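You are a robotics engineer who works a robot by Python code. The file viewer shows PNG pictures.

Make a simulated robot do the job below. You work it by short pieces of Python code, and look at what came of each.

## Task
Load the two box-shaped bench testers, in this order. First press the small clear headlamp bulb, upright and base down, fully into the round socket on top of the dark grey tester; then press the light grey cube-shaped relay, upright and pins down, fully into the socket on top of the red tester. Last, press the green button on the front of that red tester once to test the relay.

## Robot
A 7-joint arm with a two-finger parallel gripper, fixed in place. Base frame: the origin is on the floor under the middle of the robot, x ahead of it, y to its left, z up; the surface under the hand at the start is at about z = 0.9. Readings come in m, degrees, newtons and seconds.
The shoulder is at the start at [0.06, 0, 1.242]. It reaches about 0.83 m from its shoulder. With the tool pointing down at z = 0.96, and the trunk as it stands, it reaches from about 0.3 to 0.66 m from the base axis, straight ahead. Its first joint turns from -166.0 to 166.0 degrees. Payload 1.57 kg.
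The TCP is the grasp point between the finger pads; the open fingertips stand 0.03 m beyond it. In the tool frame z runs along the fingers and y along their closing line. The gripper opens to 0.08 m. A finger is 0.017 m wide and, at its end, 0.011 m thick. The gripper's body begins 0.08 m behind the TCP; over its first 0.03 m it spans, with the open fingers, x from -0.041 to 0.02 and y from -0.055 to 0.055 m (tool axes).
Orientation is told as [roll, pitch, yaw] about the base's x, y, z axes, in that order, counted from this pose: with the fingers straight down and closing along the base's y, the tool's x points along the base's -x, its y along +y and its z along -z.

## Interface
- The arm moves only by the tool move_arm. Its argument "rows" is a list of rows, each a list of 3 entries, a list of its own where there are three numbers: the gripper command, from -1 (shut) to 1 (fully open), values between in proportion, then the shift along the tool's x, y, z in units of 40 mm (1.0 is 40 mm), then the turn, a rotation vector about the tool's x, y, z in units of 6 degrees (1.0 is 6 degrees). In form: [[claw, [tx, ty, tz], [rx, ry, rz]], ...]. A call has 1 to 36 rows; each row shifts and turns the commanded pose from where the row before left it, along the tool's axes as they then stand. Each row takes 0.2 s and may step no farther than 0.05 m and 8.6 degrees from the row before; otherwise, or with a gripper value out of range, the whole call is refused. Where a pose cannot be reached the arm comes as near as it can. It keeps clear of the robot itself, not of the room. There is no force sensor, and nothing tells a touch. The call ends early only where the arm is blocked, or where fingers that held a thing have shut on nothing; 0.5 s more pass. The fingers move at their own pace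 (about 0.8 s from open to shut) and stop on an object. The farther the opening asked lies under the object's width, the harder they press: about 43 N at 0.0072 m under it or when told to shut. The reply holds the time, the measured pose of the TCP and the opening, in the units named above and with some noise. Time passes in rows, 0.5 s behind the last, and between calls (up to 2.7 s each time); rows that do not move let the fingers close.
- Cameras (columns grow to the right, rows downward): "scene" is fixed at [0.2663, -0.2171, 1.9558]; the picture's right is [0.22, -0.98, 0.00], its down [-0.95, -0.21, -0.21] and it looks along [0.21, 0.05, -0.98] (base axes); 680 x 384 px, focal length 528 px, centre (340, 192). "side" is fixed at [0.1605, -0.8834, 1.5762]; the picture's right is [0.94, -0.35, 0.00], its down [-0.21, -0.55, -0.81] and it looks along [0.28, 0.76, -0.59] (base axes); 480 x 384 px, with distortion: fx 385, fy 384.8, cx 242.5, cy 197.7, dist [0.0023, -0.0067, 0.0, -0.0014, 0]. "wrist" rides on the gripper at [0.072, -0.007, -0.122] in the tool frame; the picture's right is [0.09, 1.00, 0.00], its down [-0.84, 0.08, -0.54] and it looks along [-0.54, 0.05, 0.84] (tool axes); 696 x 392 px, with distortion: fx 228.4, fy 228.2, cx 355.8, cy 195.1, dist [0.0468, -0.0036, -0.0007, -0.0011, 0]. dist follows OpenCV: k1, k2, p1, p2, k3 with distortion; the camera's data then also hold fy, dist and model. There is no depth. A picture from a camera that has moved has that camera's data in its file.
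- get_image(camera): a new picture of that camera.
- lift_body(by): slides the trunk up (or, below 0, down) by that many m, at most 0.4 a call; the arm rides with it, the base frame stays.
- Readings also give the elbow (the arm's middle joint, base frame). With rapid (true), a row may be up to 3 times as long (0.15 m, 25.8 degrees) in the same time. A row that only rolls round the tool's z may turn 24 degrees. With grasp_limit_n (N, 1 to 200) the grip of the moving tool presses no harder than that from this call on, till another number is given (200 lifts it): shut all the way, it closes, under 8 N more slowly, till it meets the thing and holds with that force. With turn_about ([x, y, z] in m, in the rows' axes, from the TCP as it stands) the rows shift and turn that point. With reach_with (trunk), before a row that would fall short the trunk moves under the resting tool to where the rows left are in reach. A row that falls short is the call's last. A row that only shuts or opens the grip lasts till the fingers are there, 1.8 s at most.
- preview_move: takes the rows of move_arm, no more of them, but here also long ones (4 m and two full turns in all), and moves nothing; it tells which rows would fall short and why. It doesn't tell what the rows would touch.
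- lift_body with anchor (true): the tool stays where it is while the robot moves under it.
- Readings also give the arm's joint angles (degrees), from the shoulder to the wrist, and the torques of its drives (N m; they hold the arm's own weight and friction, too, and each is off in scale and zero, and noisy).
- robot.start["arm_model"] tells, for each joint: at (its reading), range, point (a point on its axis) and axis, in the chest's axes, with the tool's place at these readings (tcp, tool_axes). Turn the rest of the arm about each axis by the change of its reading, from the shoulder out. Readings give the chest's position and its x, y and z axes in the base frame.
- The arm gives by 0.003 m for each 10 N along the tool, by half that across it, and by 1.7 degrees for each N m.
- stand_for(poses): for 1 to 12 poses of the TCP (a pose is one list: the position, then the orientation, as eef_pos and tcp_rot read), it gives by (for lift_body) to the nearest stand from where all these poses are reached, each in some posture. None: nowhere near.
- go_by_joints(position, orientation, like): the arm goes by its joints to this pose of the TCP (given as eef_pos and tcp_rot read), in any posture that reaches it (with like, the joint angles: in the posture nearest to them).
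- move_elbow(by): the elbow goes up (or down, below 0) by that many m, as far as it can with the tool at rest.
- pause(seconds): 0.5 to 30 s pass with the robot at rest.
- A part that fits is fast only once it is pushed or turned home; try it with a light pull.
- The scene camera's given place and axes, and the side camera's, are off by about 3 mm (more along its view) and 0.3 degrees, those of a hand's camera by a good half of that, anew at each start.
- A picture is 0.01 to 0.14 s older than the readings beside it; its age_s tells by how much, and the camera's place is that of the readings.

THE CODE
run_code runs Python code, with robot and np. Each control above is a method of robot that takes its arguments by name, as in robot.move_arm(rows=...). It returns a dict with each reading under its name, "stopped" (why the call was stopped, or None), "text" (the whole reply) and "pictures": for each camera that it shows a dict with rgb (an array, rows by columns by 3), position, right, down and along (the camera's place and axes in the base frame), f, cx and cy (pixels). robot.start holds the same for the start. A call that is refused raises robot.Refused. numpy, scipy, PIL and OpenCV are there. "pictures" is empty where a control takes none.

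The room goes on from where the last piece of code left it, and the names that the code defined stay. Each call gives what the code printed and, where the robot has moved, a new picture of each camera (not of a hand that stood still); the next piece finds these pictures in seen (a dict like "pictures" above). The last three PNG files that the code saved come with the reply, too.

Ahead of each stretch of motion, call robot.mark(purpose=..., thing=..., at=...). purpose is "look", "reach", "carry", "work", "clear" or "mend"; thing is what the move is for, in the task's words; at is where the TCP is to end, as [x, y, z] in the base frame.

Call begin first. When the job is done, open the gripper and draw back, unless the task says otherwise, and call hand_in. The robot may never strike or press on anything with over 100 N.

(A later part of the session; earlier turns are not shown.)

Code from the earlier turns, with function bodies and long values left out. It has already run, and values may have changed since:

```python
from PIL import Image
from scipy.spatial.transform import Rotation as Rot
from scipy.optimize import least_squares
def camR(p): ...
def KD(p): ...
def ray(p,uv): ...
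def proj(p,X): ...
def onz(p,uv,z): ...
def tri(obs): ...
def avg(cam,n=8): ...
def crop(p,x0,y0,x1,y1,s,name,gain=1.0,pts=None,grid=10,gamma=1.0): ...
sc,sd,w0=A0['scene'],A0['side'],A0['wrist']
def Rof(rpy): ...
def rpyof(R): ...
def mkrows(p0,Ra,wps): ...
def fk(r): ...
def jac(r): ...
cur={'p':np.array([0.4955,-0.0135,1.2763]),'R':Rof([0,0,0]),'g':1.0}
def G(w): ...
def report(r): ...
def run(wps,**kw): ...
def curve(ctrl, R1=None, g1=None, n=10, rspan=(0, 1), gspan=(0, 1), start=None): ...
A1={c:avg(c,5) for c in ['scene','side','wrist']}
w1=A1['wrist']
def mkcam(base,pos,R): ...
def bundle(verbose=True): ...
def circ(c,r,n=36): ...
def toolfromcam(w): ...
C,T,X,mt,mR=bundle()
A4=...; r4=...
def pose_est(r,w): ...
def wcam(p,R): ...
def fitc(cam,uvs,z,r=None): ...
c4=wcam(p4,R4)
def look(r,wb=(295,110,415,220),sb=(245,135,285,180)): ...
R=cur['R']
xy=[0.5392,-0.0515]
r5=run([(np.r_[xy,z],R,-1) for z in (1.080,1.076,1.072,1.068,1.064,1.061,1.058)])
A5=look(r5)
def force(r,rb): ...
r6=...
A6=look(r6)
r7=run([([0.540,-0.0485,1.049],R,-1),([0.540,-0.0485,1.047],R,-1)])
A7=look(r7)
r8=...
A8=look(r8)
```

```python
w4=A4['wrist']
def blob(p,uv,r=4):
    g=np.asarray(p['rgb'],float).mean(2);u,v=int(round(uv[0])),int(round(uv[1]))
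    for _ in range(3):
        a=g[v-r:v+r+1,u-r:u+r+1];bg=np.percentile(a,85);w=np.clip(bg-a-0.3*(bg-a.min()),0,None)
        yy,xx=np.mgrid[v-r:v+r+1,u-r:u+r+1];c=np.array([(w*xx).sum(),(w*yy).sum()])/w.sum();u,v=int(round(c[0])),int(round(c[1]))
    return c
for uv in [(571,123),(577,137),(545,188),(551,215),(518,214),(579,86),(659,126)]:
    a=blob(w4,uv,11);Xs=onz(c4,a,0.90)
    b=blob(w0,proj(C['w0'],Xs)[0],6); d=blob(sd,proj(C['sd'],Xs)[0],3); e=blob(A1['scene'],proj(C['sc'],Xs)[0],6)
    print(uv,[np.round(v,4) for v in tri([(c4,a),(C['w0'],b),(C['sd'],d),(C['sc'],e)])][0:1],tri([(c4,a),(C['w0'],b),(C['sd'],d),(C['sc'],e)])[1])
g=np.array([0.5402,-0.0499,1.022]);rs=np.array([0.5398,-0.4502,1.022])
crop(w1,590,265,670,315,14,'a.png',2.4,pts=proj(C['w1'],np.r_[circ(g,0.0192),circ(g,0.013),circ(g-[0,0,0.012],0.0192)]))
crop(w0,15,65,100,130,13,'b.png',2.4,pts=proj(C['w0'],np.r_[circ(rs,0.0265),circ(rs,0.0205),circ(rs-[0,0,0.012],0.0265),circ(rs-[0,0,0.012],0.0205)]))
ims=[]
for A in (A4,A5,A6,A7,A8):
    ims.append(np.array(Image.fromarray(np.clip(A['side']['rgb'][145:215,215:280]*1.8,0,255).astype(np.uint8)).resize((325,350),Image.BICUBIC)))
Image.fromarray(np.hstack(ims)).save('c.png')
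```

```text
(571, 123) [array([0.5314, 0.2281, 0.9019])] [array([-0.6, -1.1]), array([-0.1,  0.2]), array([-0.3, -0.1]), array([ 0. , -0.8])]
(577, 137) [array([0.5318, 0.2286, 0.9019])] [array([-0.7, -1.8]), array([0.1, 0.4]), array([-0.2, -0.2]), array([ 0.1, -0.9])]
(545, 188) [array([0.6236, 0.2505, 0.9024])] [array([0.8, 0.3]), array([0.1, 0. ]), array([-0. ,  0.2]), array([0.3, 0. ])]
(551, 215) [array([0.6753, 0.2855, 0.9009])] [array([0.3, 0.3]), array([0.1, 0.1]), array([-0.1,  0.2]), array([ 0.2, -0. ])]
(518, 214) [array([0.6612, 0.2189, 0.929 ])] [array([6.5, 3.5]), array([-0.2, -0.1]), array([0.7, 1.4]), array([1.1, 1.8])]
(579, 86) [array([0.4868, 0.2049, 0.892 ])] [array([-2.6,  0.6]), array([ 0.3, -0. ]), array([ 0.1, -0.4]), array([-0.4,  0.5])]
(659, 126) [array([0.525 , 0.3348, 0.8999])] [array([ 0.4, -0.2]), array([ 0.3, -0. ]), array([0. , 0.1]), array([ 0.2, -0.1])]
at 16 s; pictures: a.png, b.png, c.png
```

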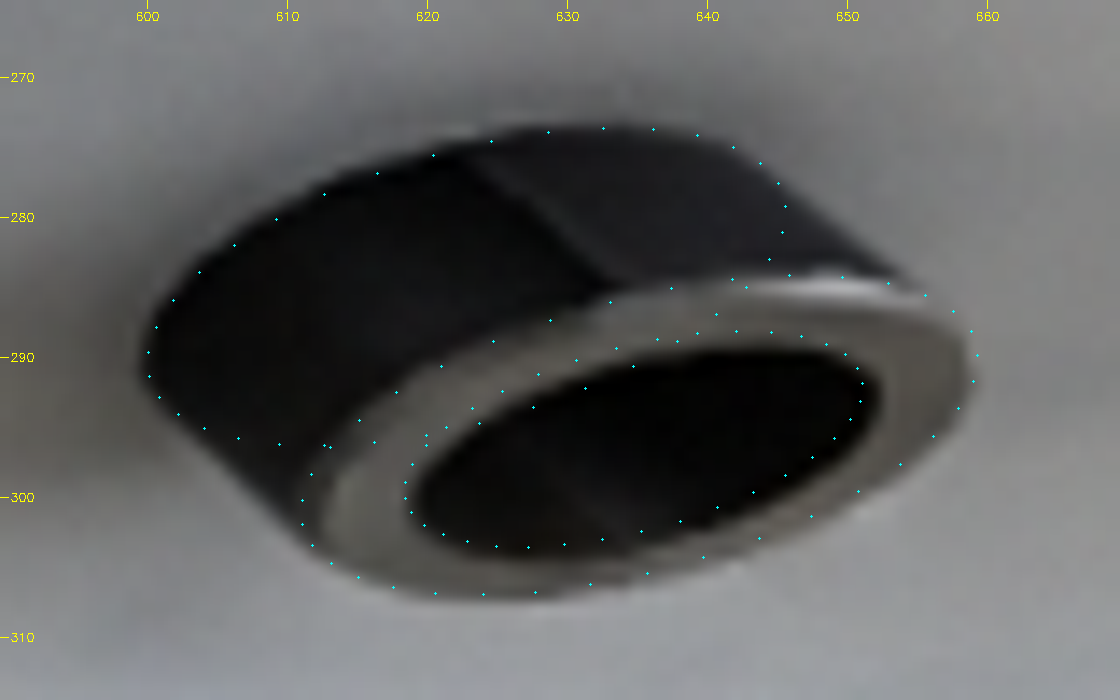

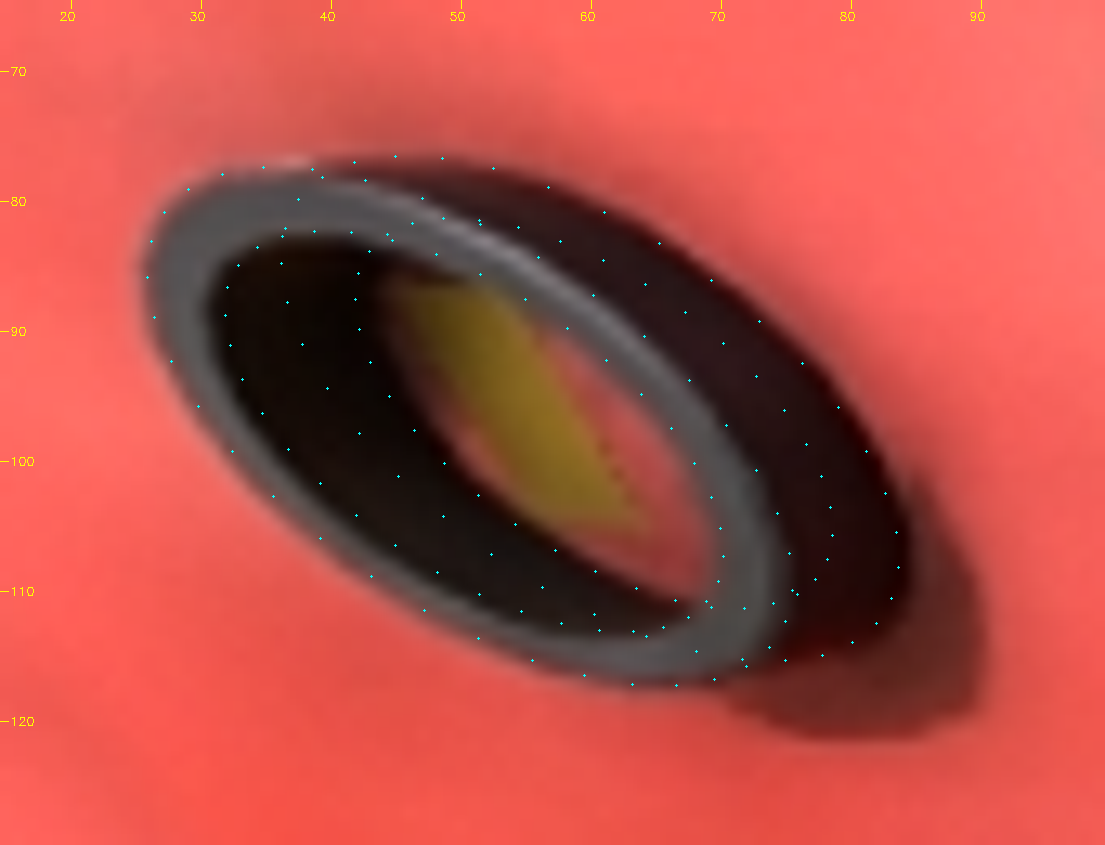

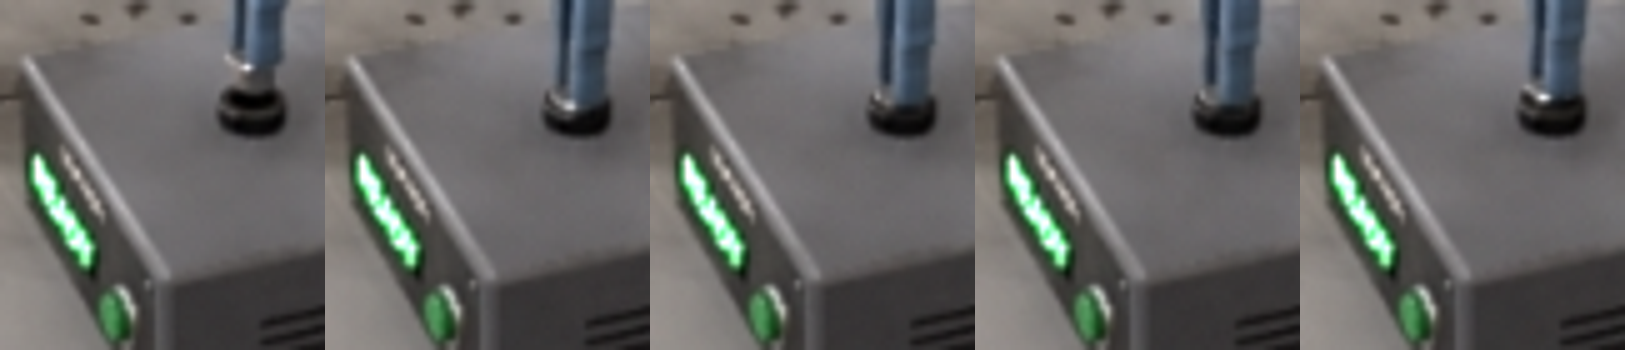

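```python
def gray(p): return np.asarray(p['rgb'],np.float32).mean(2)
from scipy.ndimage import map_coordinates, gaussian_filter
def hp(g): 
    g=np.log(g+8); return gaussian_filter(g,1.0)-gaussian_filter(g,5)
def make_tracker(Aref,pose,regions):
    cam=wcam(*pose);g=hp(gray(Aref));gy,gx=np.gradient(g);m=np.hypot(gx,gy);Ps=[];I=[]
    for (x0,y0,x1,y1),z in regions:
        yy,xx=np.mgrid[y0:y1,x0:x1];k=m[y0:y1,x0:x1]>0.02
        uv=np.c_[xx[k],yy[k]]
        if len(uv)>700: uv=uv[np.random.RandomState(0).choice(len(uv),700,replace=False)]
        for u in uv: Ps.append(onz(cam,u.astype(float),z));I.append(g[u[1],u[0]])
    Ps=np.array(Ps);I=np.array(I)
    def track(A,init):
        h=hp(gray(A))
        def res(x):
            uv=proj(wcam(init[0]+x[:3],Rot.from_rotvec(x[3:]).as_matrix()@init[1]),Ps)
            return map_coordinates(h,[uv[:,1],uv[:,0]],order=3,mode='nearest')-I
        s=least_squares(res,np.zeros(6),x_scale=1e-3,loss='soft_l1',f_scale=0.03,diff_step=None)
        return init[0]+s.x[:3],Rot.from_rotvec(s.x[3:]).as_matrix()@init[1],np.std(s.fun)
    return track
pose6=pose_est(r6,A6['wrist'])
trk=make_tracker(A6['wrist'],pose6,[((505,90,690,215),0.90),((480,215,585,262),0.90),((134,150,165,182),0.904),((62,0,95,32),0.904),((340,126,372,134),1.010),((343,135,369,140),1.022),((170,30,235,245),1.006),((240,243,290,255),1.006),((425,250,455,264),1.006),((500,0,570,14),1.007)])
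for r,A in ((r5,A5),(r6,A6),(r7,A7),(r8,A8)):
    p,Rr,e=trk(A['wrist'],pose_est(r,A['wrist'])); print((p*1000).round(2),rpyof(Rr).round(2),'base',((p+Rr@[0,0,0.05])*1000).round(2),round(e,3))
```

```text
[ 539.68  -52.3  1060.51] [-0.07 -0.18  0.13] base [ 539.84  -52.36 1010.51] 0.03
[ 539.81  -50.07 1060.39] [-0.38 -0.38  0.02] base [ 540.14  -50.4  1010.39] 0.0
[ 539.72  -49.85 1060.23] [-0.46 -0.55  0.01] base [ 540.2   -50.25 1010.23] 0.024
[ 540.21  -50.46 1065.42] [-0.06 -0.08  0.12] base [ 540.28  -50.51 1015.42] 0.035
at 16 s; pictures: none, as the robot has not moved
```

```python
robot.mark(purpose='mend',thing='headlamp bulb',at=[0.54,-0.05,1.060])
def tr(r,A):
    p,Rr,e=trk(A['wrist'],pose_est(r,A['wrist'])); print(' TRK',(p*1000).round(2),rpyof(Rr).round(2),'base',((p+Rr@[0,0,0.05])*1000).round(2),round(e,3),'F',force(r,r4))
xy=[0.540,-0.0503]
r9=run([(np.r_[xy,z],R,-1) for z in (1.070,1.079,1.085,1.085,1.080,1.074,1.069,1.064,1.060,1.056,1.052,1.049,1.047,1.047)])
A9=look(r9); tr(r9,A9)
```

```text
t 18.4 stopped None 
 cmd [ 0.54   -0.0503  1.047 ] [0. 0. 0.] 
 meas [0.5401, -0.0501, 1.0599] [-0.1, -0.6, 0.1] gap 0.0127 
 fk [ 0.5399 -0.051   1.0598] [-0.13 -0.6   0.18] 
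 q [-36.4, 94.3, 86.8, 84.5, -93.7, -93.2, -48.5] 
 tau [1.12, 2.28, 2.15, 0.79, -0.21, 0.2, -0.04] elbow [0.3179, 0.1533, 1.2616] chest [-0.0025, -0.0001, 1.2385]
 est [ 0.5404 -0.0504  1.0593] [-0.05 -0.58  0.05] est-cmd mm [ 0.4 -0.1 12.3]
 TRK [ 540.6   -50.47 1060.23] [-0.18 -0.6   0.13] base [ 541.13  -50.63 1010.23] 0.039 F [-2.   2.1 25.9]
at 18 s; pictures: scene, wrist, side, a.png, b.png
```

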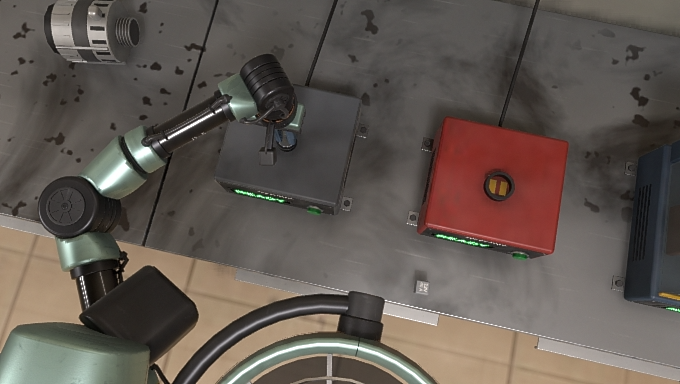

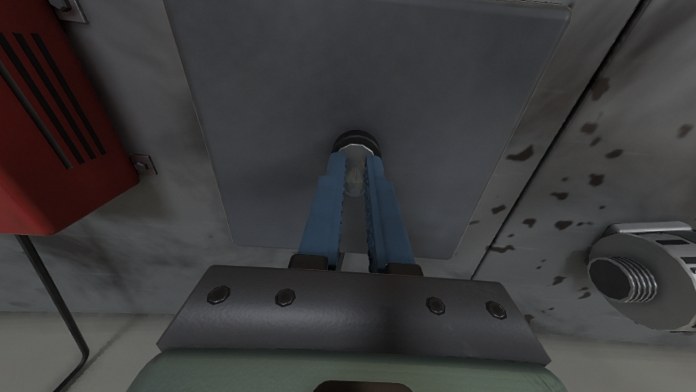

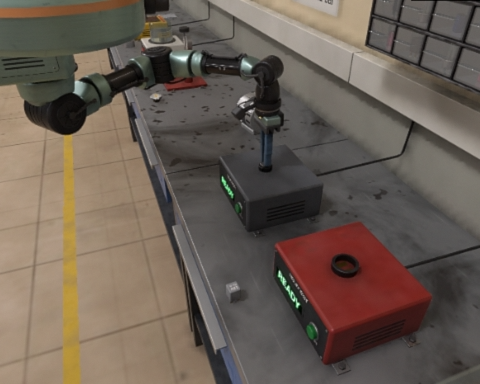

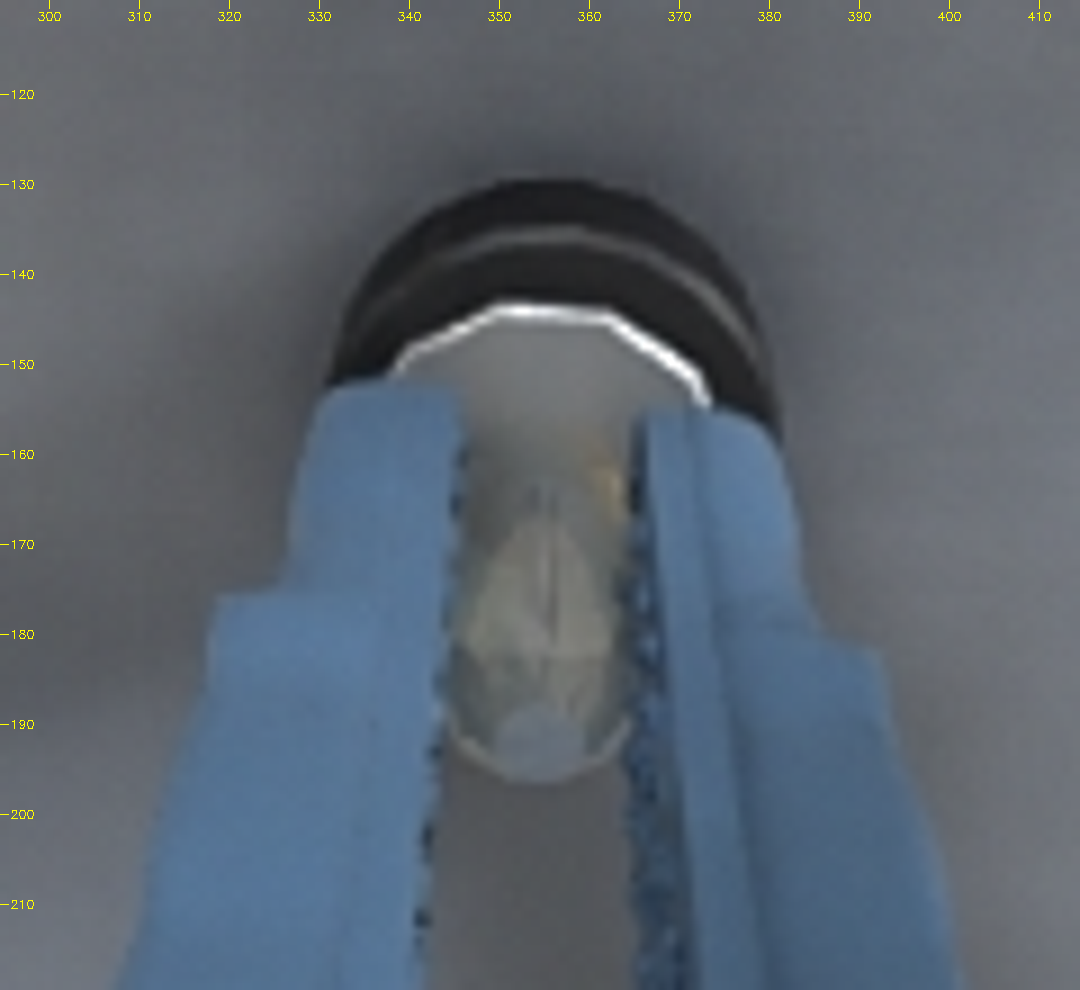

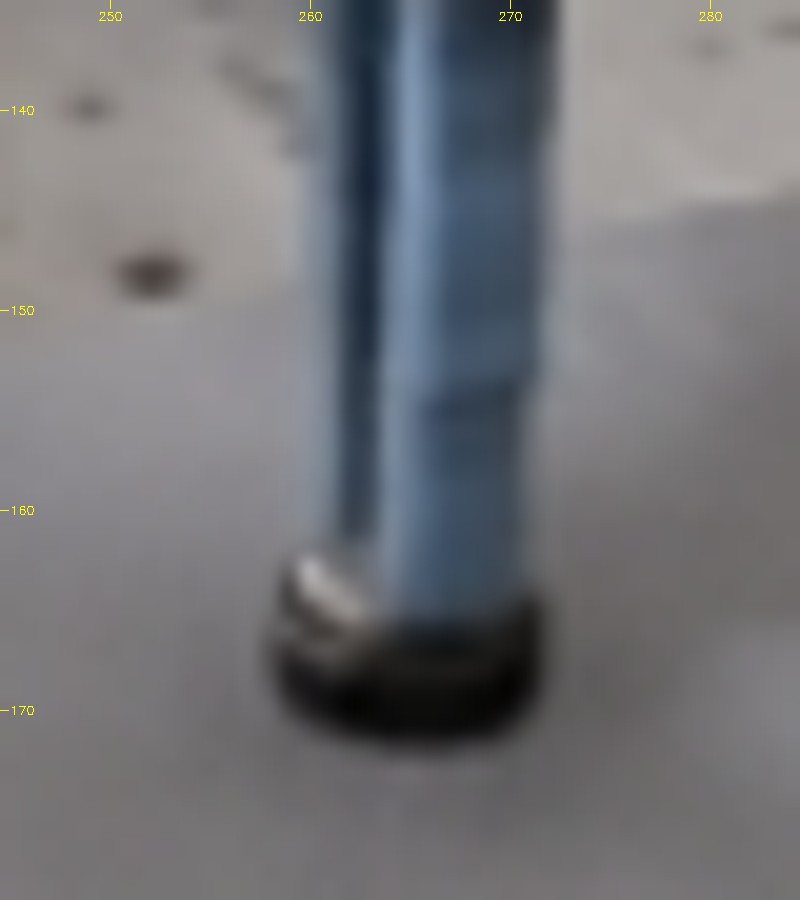

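```python
robot.mark(purpose='work',thing='headlamp bulb',at=[0.54,-0.05,1.061])
xy=[0.5404,-0.0504]
r10=run([(np.r_[xy,z],R,-1) for z in (1.051,1.055,1.0575,1.0587,1.0592)])
A10=look(r10); tr(r10,A10)
r11=run([(np.r_[xy,z],R,-1) for z in (1.0598,1.0604)])
A11=look(r11); tr(r11,A11)
```

```text
t 19.5 stopped None 
 cmd [ 0.5404 -0.0504  1.0592] [0. 0. 0.] 
 meas [0.5406, -0.0505, 1.0601] [0.0, -0.2, 0.3] gap 0.0127 
 fk [ 0.5401 -0.0515  1.0598] [-0.06 -0.11  0.24] 
 q [-36.3, 94.4, 86.5, 84.3, -94.0, -93.8, -48.5] 
 tau [0.27, 9.85, -5.17, 0.82, -0.09, -0.01, -0.01] elbow [0.319, 0.1527, 1.2613] chest [-0.0008, -0.0008, 1.2374]
 est [ 0.5406 -0.0511  1.0598] [ 0.02 -0.08  0.08] est-cmd mm [ 0.2 -0.7  0.6]
 TRK [ 541.05  -50.81 1060.38] [-0.05 -0.11  0.11] base [ 541.14  -50.85 1010.38] 0.038 F [-0.3  0.9  3.5]
t 20.2 stopped None 
 cmd [ 0.5404 -0.0504  1.0604] [0. 0. 0.] 
 meas [0.5402, -0.0514, 1.0609] [0.0, -0.1, 0.2] gap 0.0127 
 fk [ 0.5397 -0.0529  1.0605] [ 0.01 -0.03  0.03] 
 q [-36.1, 94.4, 86.4, 84.3, -94.0, -94.0, -48.5] 
 tau [0.15, 11.98, -6.41, 0.18, -0.07, -0.09, 0.03] elbow [0.3192, 0.1532, 1.2647] chest [-0.0007, -0.0008, 1.2375]
 est [ 0.54   -0.0521  1.0604] [ 0.02 -0.02  0.07] est-cmd mm [-0.4 -1.7  0. ]
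 TRK [ 541.03  -51.64 1061.4 ] [-0.06 -0.05  0.08] base [ 541.07  -51.7  1011.4 ] 0.031 F [-1.1  0.3 -1.3]
at 20 s; pictures: scene, wrist, side, a.png, b.png
```

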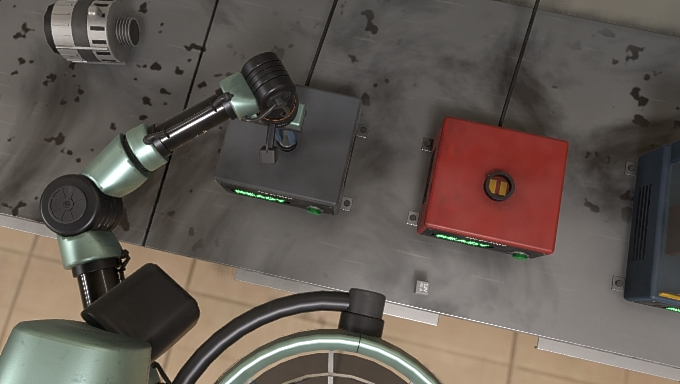

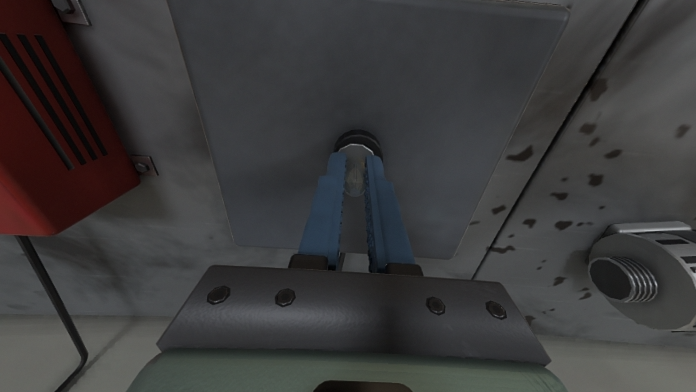

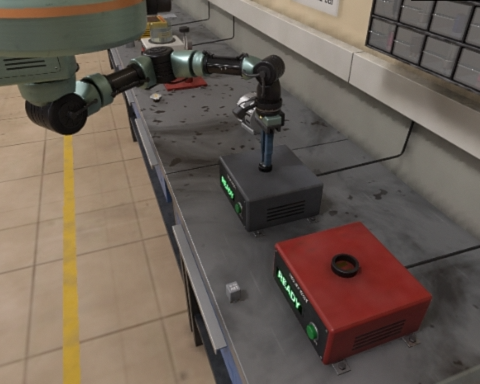

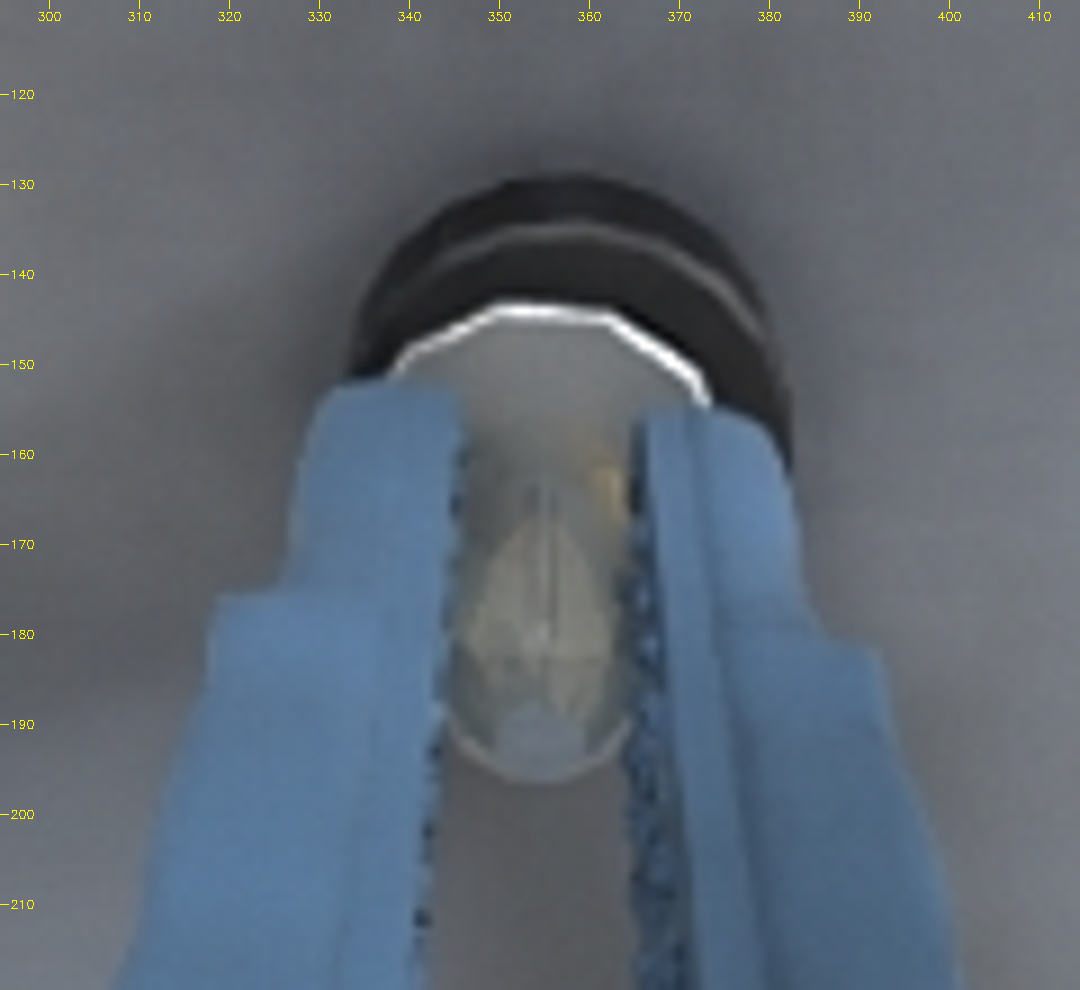

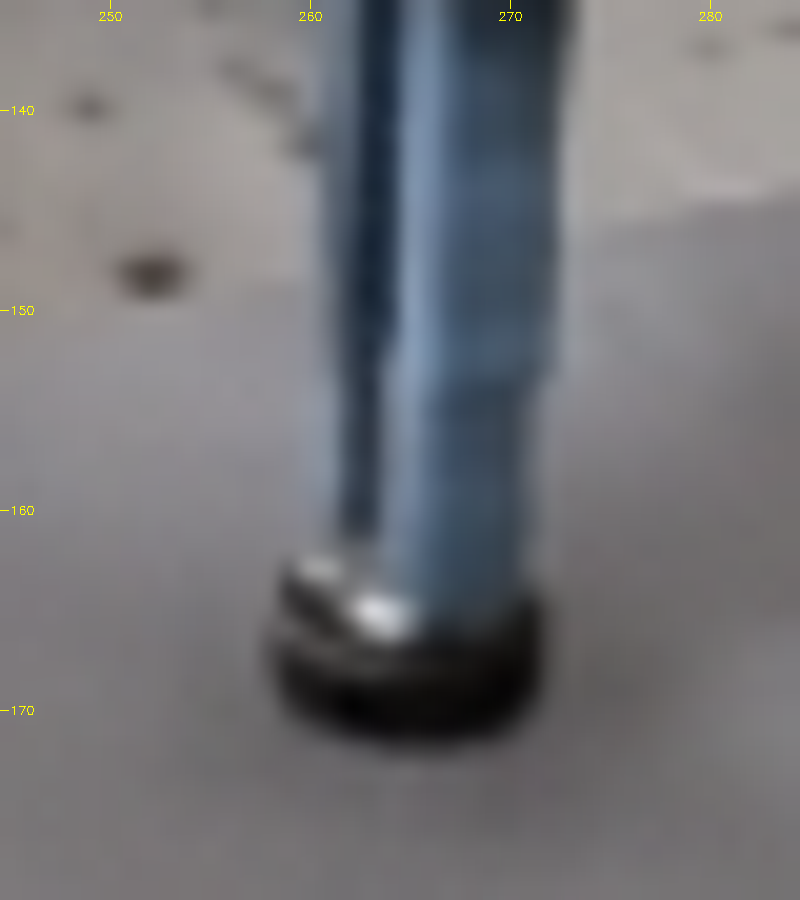

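```python
for z in (1.0614,1.0626):
    r12=run([(np.r_[xy,z],R,-1)])
    A12=look(r12); tr(r12,A12)
    p,_,_=trk(A12['wrist'],pose_est(r12,A12['wrist']))
    if p[2]-z<0.0002: print('lagging'); break
```

```text
t 20.7 stopped None 
 cmd [ 0.5404 -0.0504  1.0614] [0. 0. 0.] 
 meas [0.5397, -0.0507, 1.0616] [0.0, -0.1, 0.3] gap 0.0127 
 fk [ 0.5397 -0.0513  1.0617] [ 0.   -0.03  0.21] 
 q [-36.3, 94.5, 86.3, 84.3, -94.1, -94.1, -48.5] 
 tau [-0.27, 11.93, -6.01, 0.57, -0.07, -0.05, 0.05] elbow [0.3188, 0.152, 1.2587] chest [-0.0007, -0.0008, 1.2376]
 est [ 0.5397 -0.0506  1.0612] [-0.03 -0.08  0.17] est-cmd mm [-0.7 -0.2 -0.2]
 TRK [ 540.97  -50.76 1062.51] [-0.04 -0.05  0.11] base [ 541.02  -50.8  1012.51] 0.033 F [-0.2 -0.4 -1. ]
t 21.4 stopped None 
 cmd [ 0.5404 -0.0504  1.0626] [0. 0. 0.] 
 meas [0.5407, -0.0501, 1.0629] [0.0, -0.2, 0.2] gap 0.0127 
 fk [ 0.5394 -0.0509  1.0623] [ 0.   -0.02  0.11] 
 q [-36.4, 94.5, 86.2, 84.4, -94.1, -94.2, -48.4] 
 tau [0.16, 11.1, -5.69, 0.3, 0.01, 0.04, -0.07] elbow [0.3189, 0.1524, 1.2639] chest [-0.0007, -0.0008, 1.2376]
 est [ 0.5403 -0.0502  1.0628] [ 0.02 -0.12  0.08] est-cmd mm [-0.1  0.2  0.2]
 TRK [ 540.75  -49.86 1063.42] [-0.06 -0.09  0.09] base [ 540.82  -49.92 1013.42] 0.032 F [-1.4  0.4  1.2]
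at 21 s; pictures: scene, wrist, side, a.png, b.png
```

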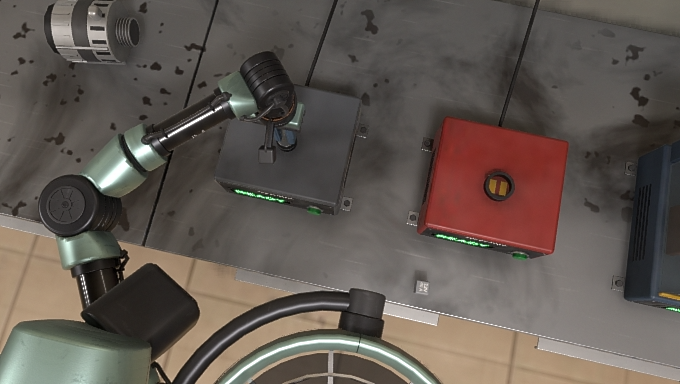

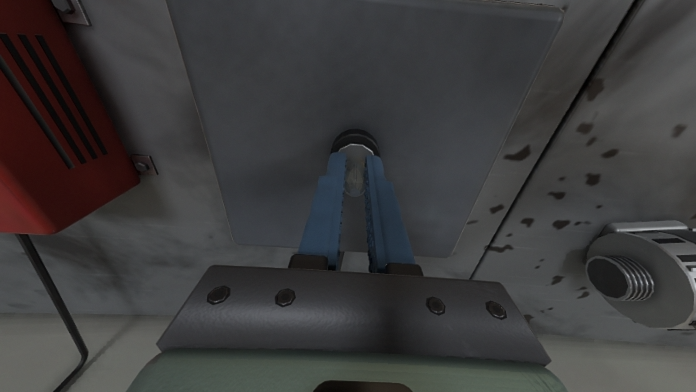

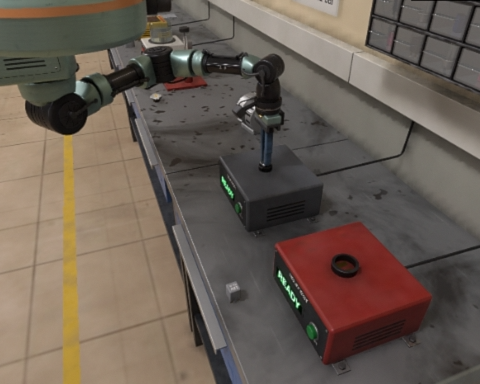

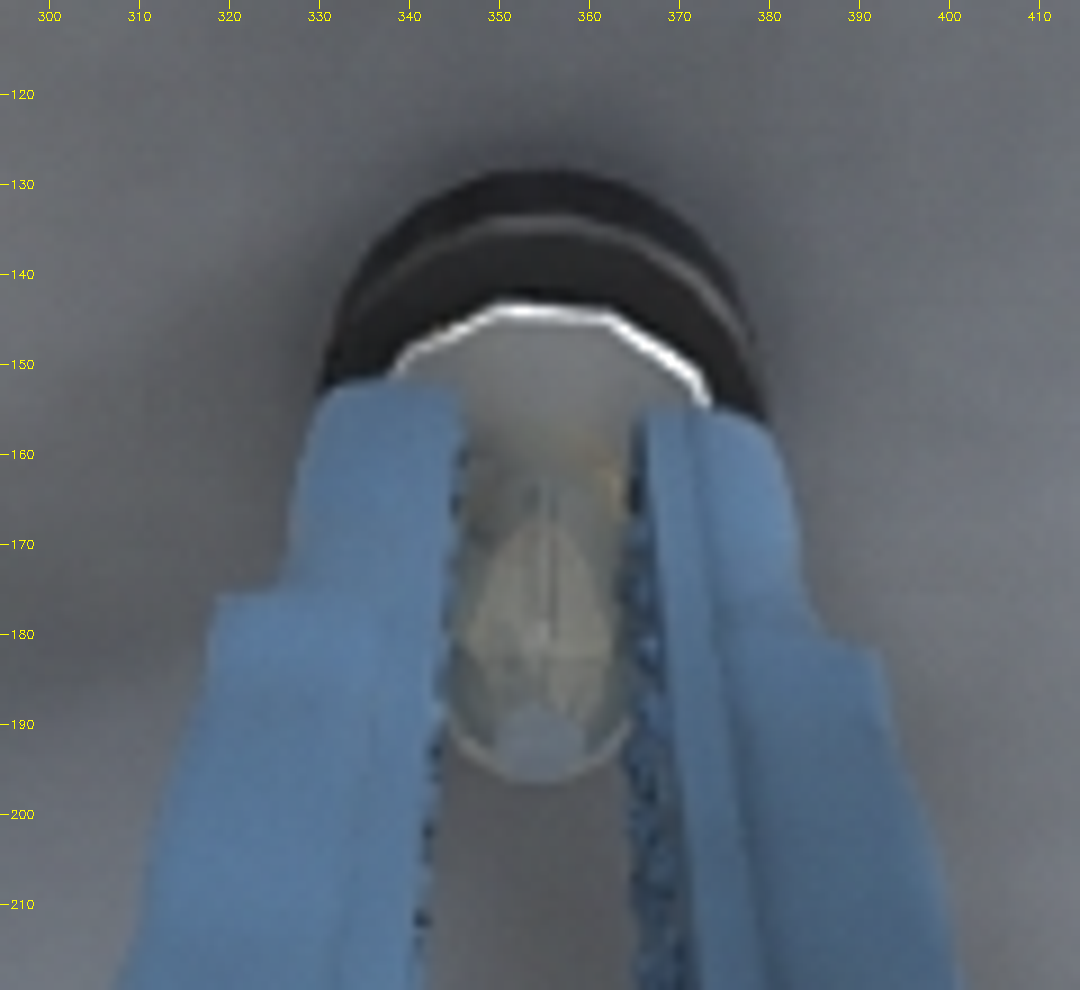

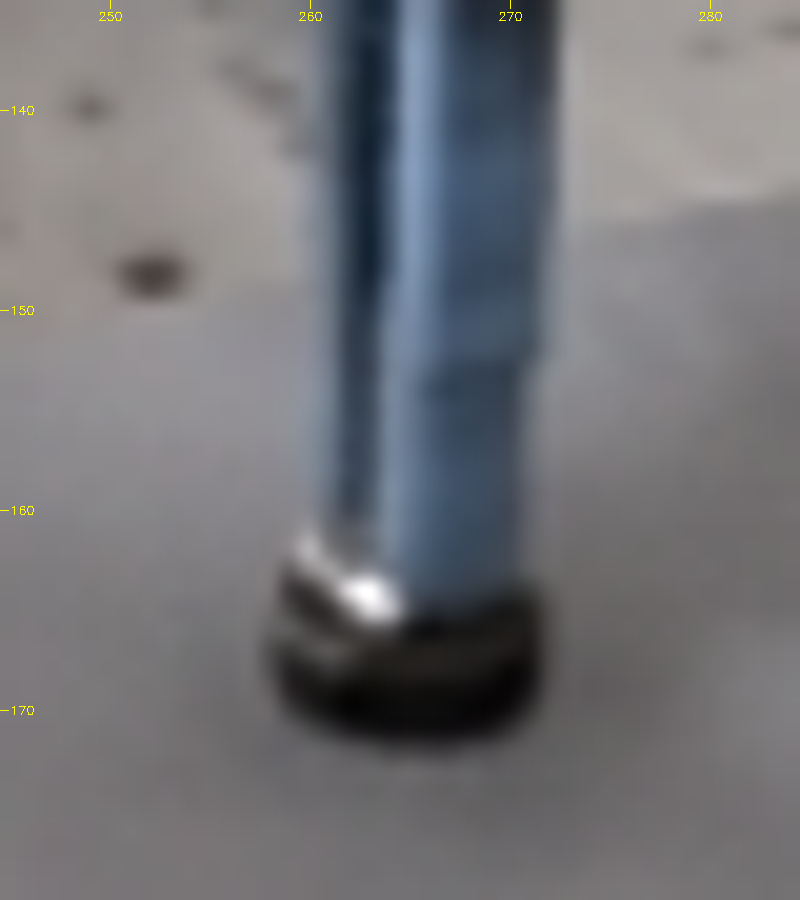

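```python
robot.mark(purpose='mend',thing='headlamp bulb',at=[0.54,-0.05,1.060])
tr(r4,A4)
xy=[0.540,-0.0503]
r13=run(curve([np.r_[xy,1.122]],n=5))
r14=run([(np.r_[xy,z],R,-1) for z in (1.117,1.105,1.092,1.082,1.075,1.070,1.065,1.061,1.0587)])
A14=look(r14); tr(r14,A14)
```

```text
TRK [ 541.13  -48.99 1082.96] [-0.08 -0.09  0.09] base [ 541.22  -49.06 1032.96] 0.049 F [-0. -0. -0.]
t 22.8 stopped None 
 cmd [ 0.54   -0.0503  1.122 ] [0. 0. 0.] 
 meas [0.5393, -0.0524, 1.1224] [0.0, -0.1, 0.3] gap 0.0127 
 fk [ 0.5393 -0.0534  1.1225] [-0.05 -0.1   0.06] 
 q [-35.1, 99.9, 81.7, 81.2, -98.6, -99.5, -47.6] 
 tau [-0.32, 11.54, -5.62, 0.6, 0.0, -0.04, 0.02] elbow [0.3205, 0.1439, 1.2959] chest [-0.0007, -0.0008, 1.2371]
t 24.9 stopped None 
 cmd [ 0.54   -0.0503  1.0587] [0. 0. 0.] 
 meas [0.5397, -0.0518, 1.0599] [-0.1, -0.3, 0.3] gap 0.0127 
 fk [ 0.539  -0.0516  1.0596] [-0.09 -0.17  0.06] 
 q [-36.5, 95.2, 87.4, 84.6, -94.9, -92.9, -48.4] 
 tau [-0.45, 9.97, -4.36, 0.95, 0.05, -0.15, 0.03] elbow [0.3182, 0.1505, 1.2643] chest [-0.0012, -0.0009, 1.2372]
 est [ 0.5393 -0.0513  1.06  ] [-0.09 -0.21  0.13] est-cmd mm [-0.7 -1.   1.3]
 TRK [ 540.61  -50.15 1060.43] [-0.15 -0.24  0.11] base [ 540.81  -50.28 1010.43] 0.037 F [ 0.4 -0.6  4.1]
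at 25 s; pictures: scene, wrist, side, a.png, b.png
```

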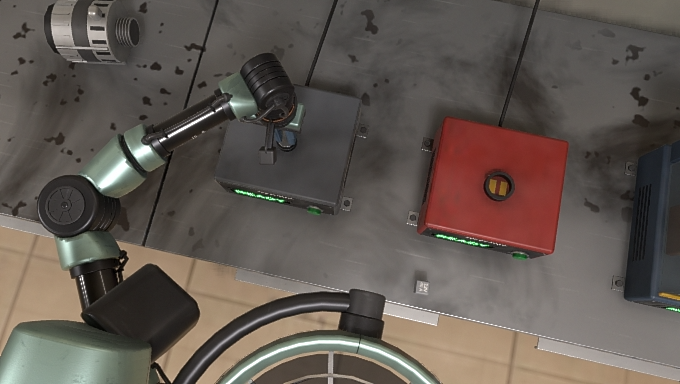

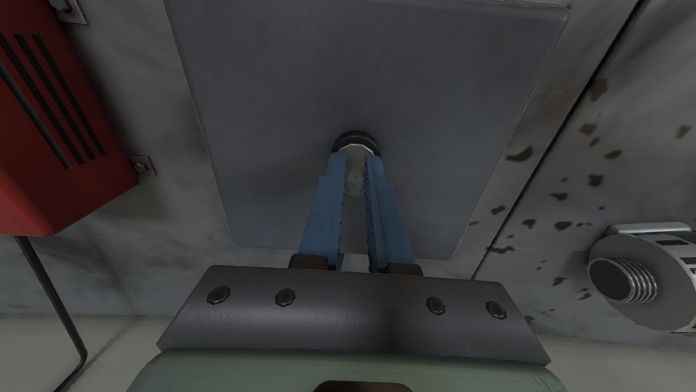

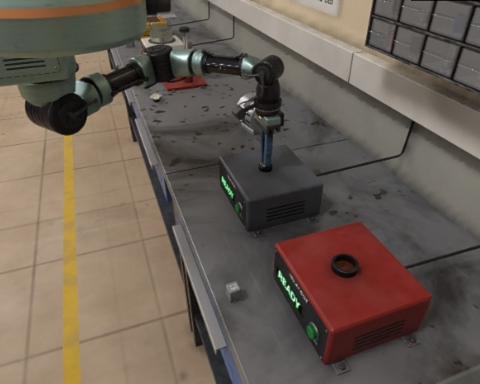

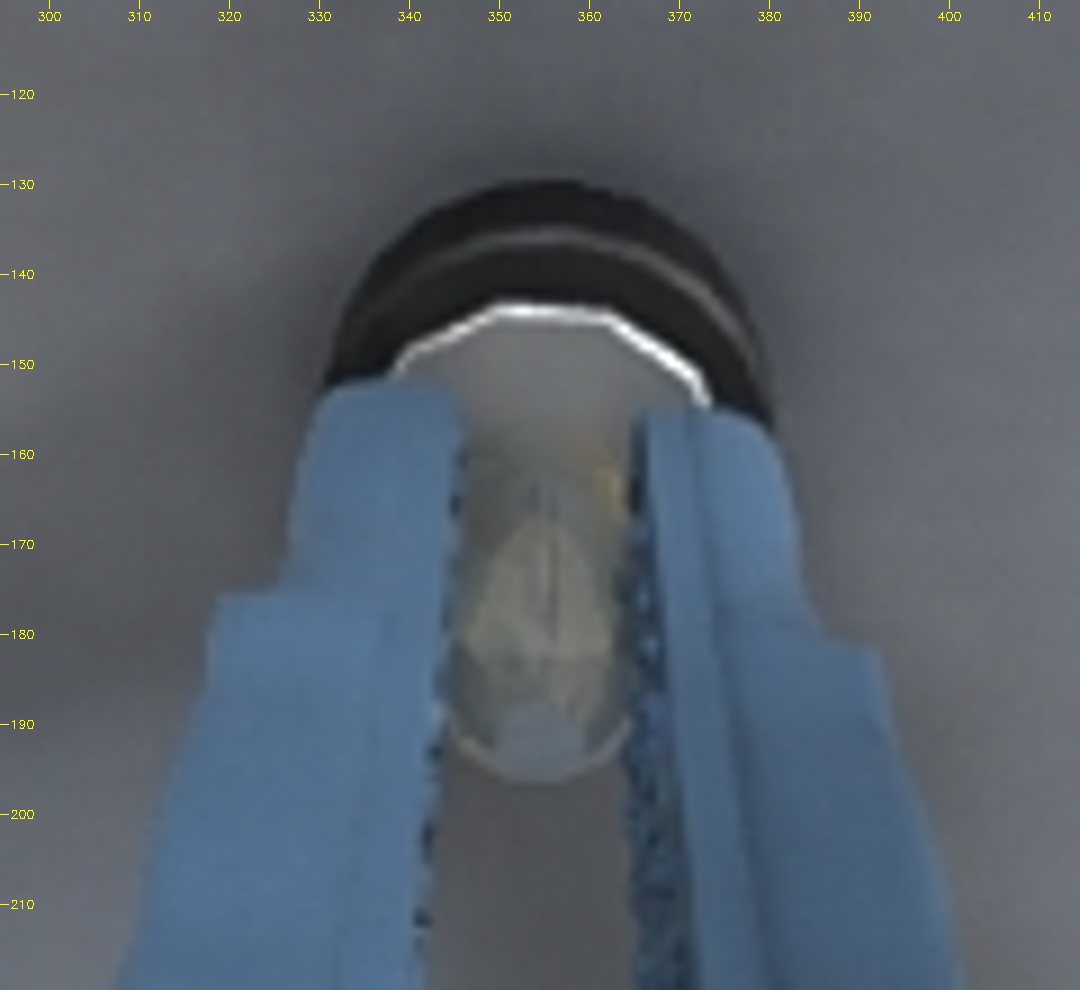

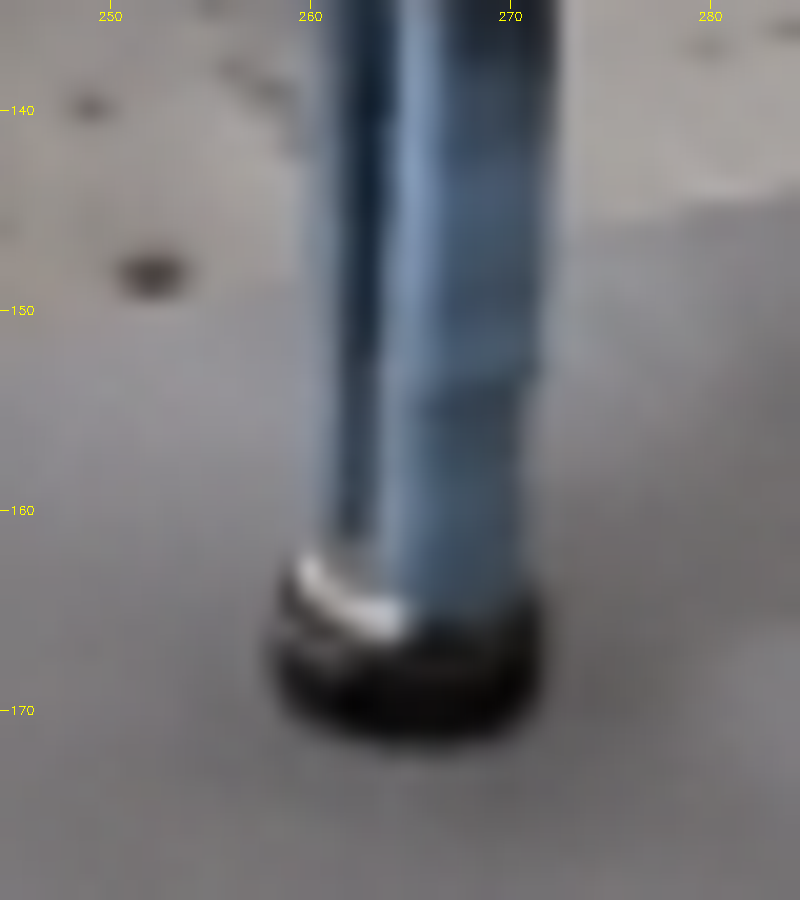

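```python
robot.mark(purpose='work',thing='headlamp bulb',at=[0.54,-0.05,1.060])
r15=run([(np.r_[xy,z],R,-1) for z in (1.057,1.055,1.053,1.051)])
A15=look(r15); tr(r15,A15)
```

```text
t 25.9 stopped None 
 cmd [ 0.54   -0.0503  1.051 ] [0. 0. 0.] 
 meas [0.5396, -0.0518, 1.0597] [-0.1, -0.5, 0.2] gap 0.0127 
 fk [ 0.5398 -0.0503  1.0597] [-0.13 -0.5   0.27] 
 q [-36.5, 95.0, 87.3, 84.5, -94.5, -92.8, -48.5] 
 tau [0.04, 4.55, -0.31, 0.96, 0.07, 0.27, -0.02] elbow [0.3199, 0.1576, 1.2662] chest [-0.0021, 0.0, 1.2372]
 est [ 0.5394 -0.0505  1.0599] [-0.04 -0.44  0.13] est-cmd mm [-0.6 -0.2  8.9]
 TRK [ 540.44  -50.13 1060.33] [-0.15 -0.46  0.13] base [ 540.84  -50.26 1010.34] 0.038 F [-1.7  0.8 18.9]
at 26 s; pictures: scene, wrist, side, a.png, b.png
```

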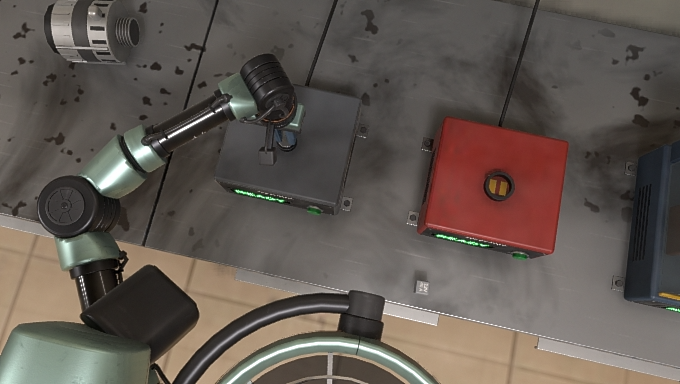

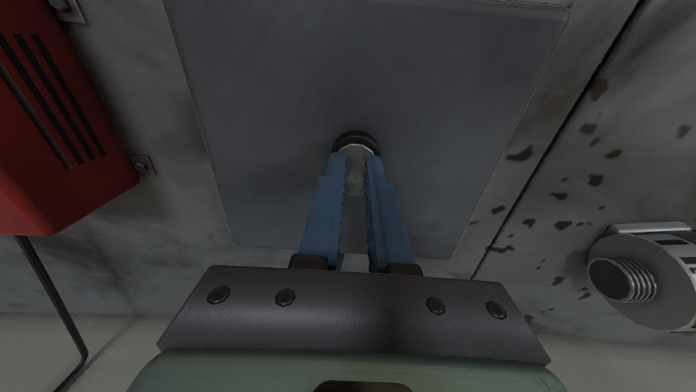

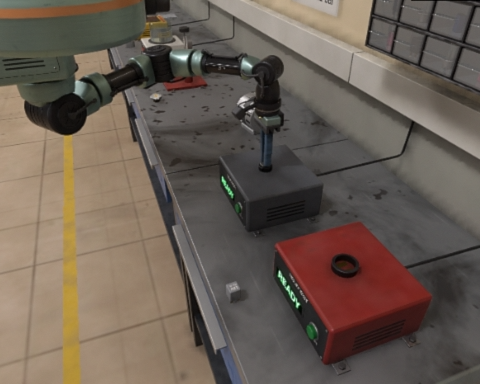

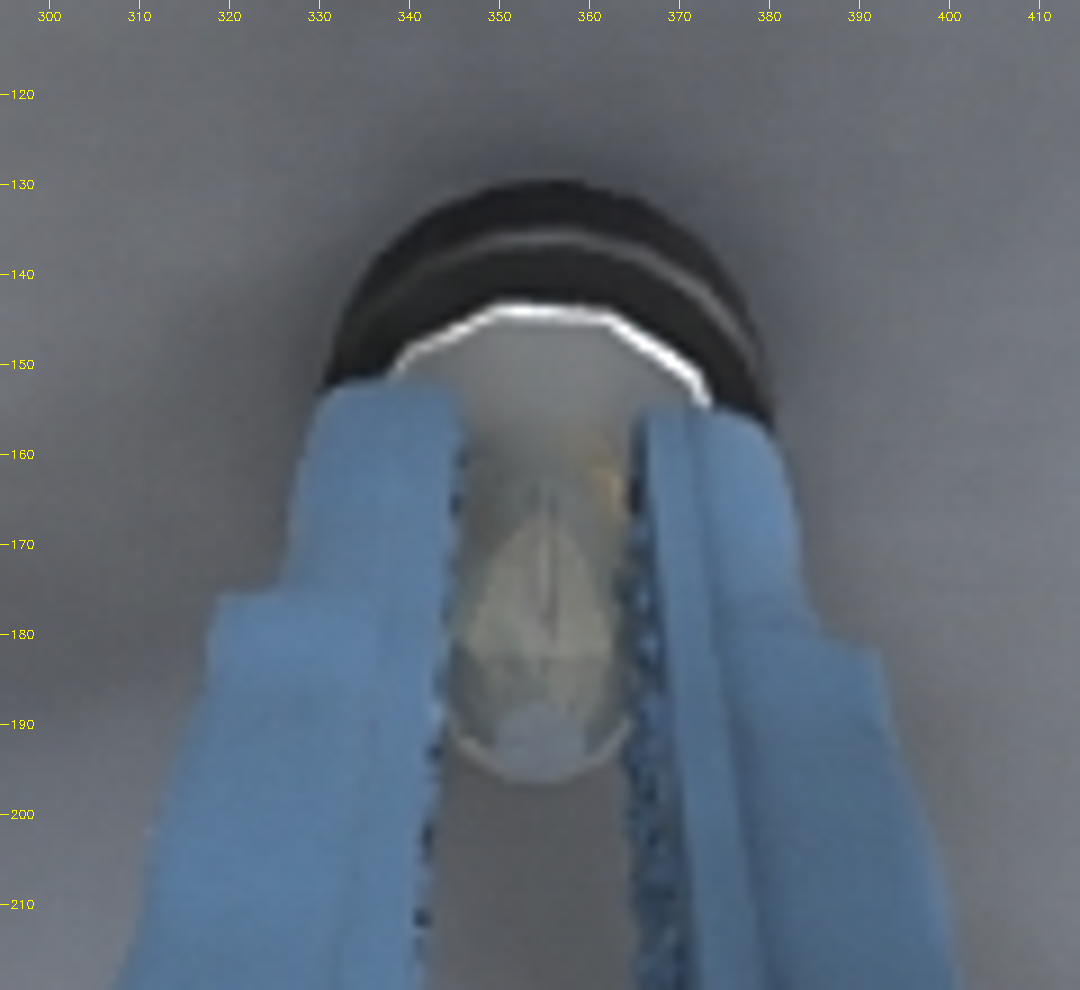

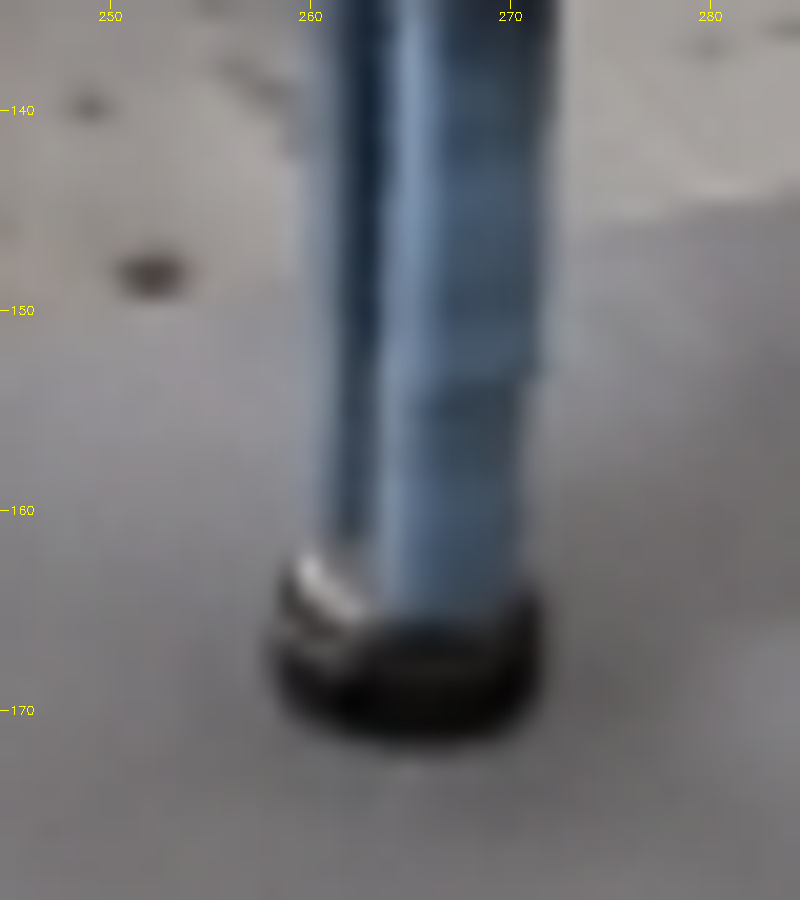

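```python
r16=run([(np.r_[xy,z],R,-1) for z in (1.054,1.057,1.0587,1.0597,1.0604)])
A16=look(r16); tr(r16,A16)
```

```text
t 27.2 stopped None 
 cmd [ 0.54   -0.0503  1.0604] [0. 0. 0.] 
 meas [0.5418, -0.05, 1.0604] [-0.1, 0.0, 0.1] gap 0.0127 
 fk [ 0.5415 -0.051   1.0605] [-0.03 -0.12  0.13] 
 q [-36.2, 95.1, 87.0, 84.0, -94.7, -93.4, -48.2] 
 tau [0.31, 12.03, -6.32, 0.44, -0.14, -0.13, 0.04] elbow [0.317, 0.1511, 1.2656] chest [-0.0002, -0.0004, 1.2365]
 est [ 0.5417 -0.0508  1.0607] [-0.07  0.01  0.02] est-cmd mm [ 1.7 -0.5  0.3]
 TRK [ 541.99  -50.42 1061.39] [-0.08 -0.06  0.1 ] base [ 542.04  -50.5  1011.39] 0.039 F [-0.4  0.5 -1.5]
at 27 s; pictures: scene, wrist, side, a.png, b.png
```

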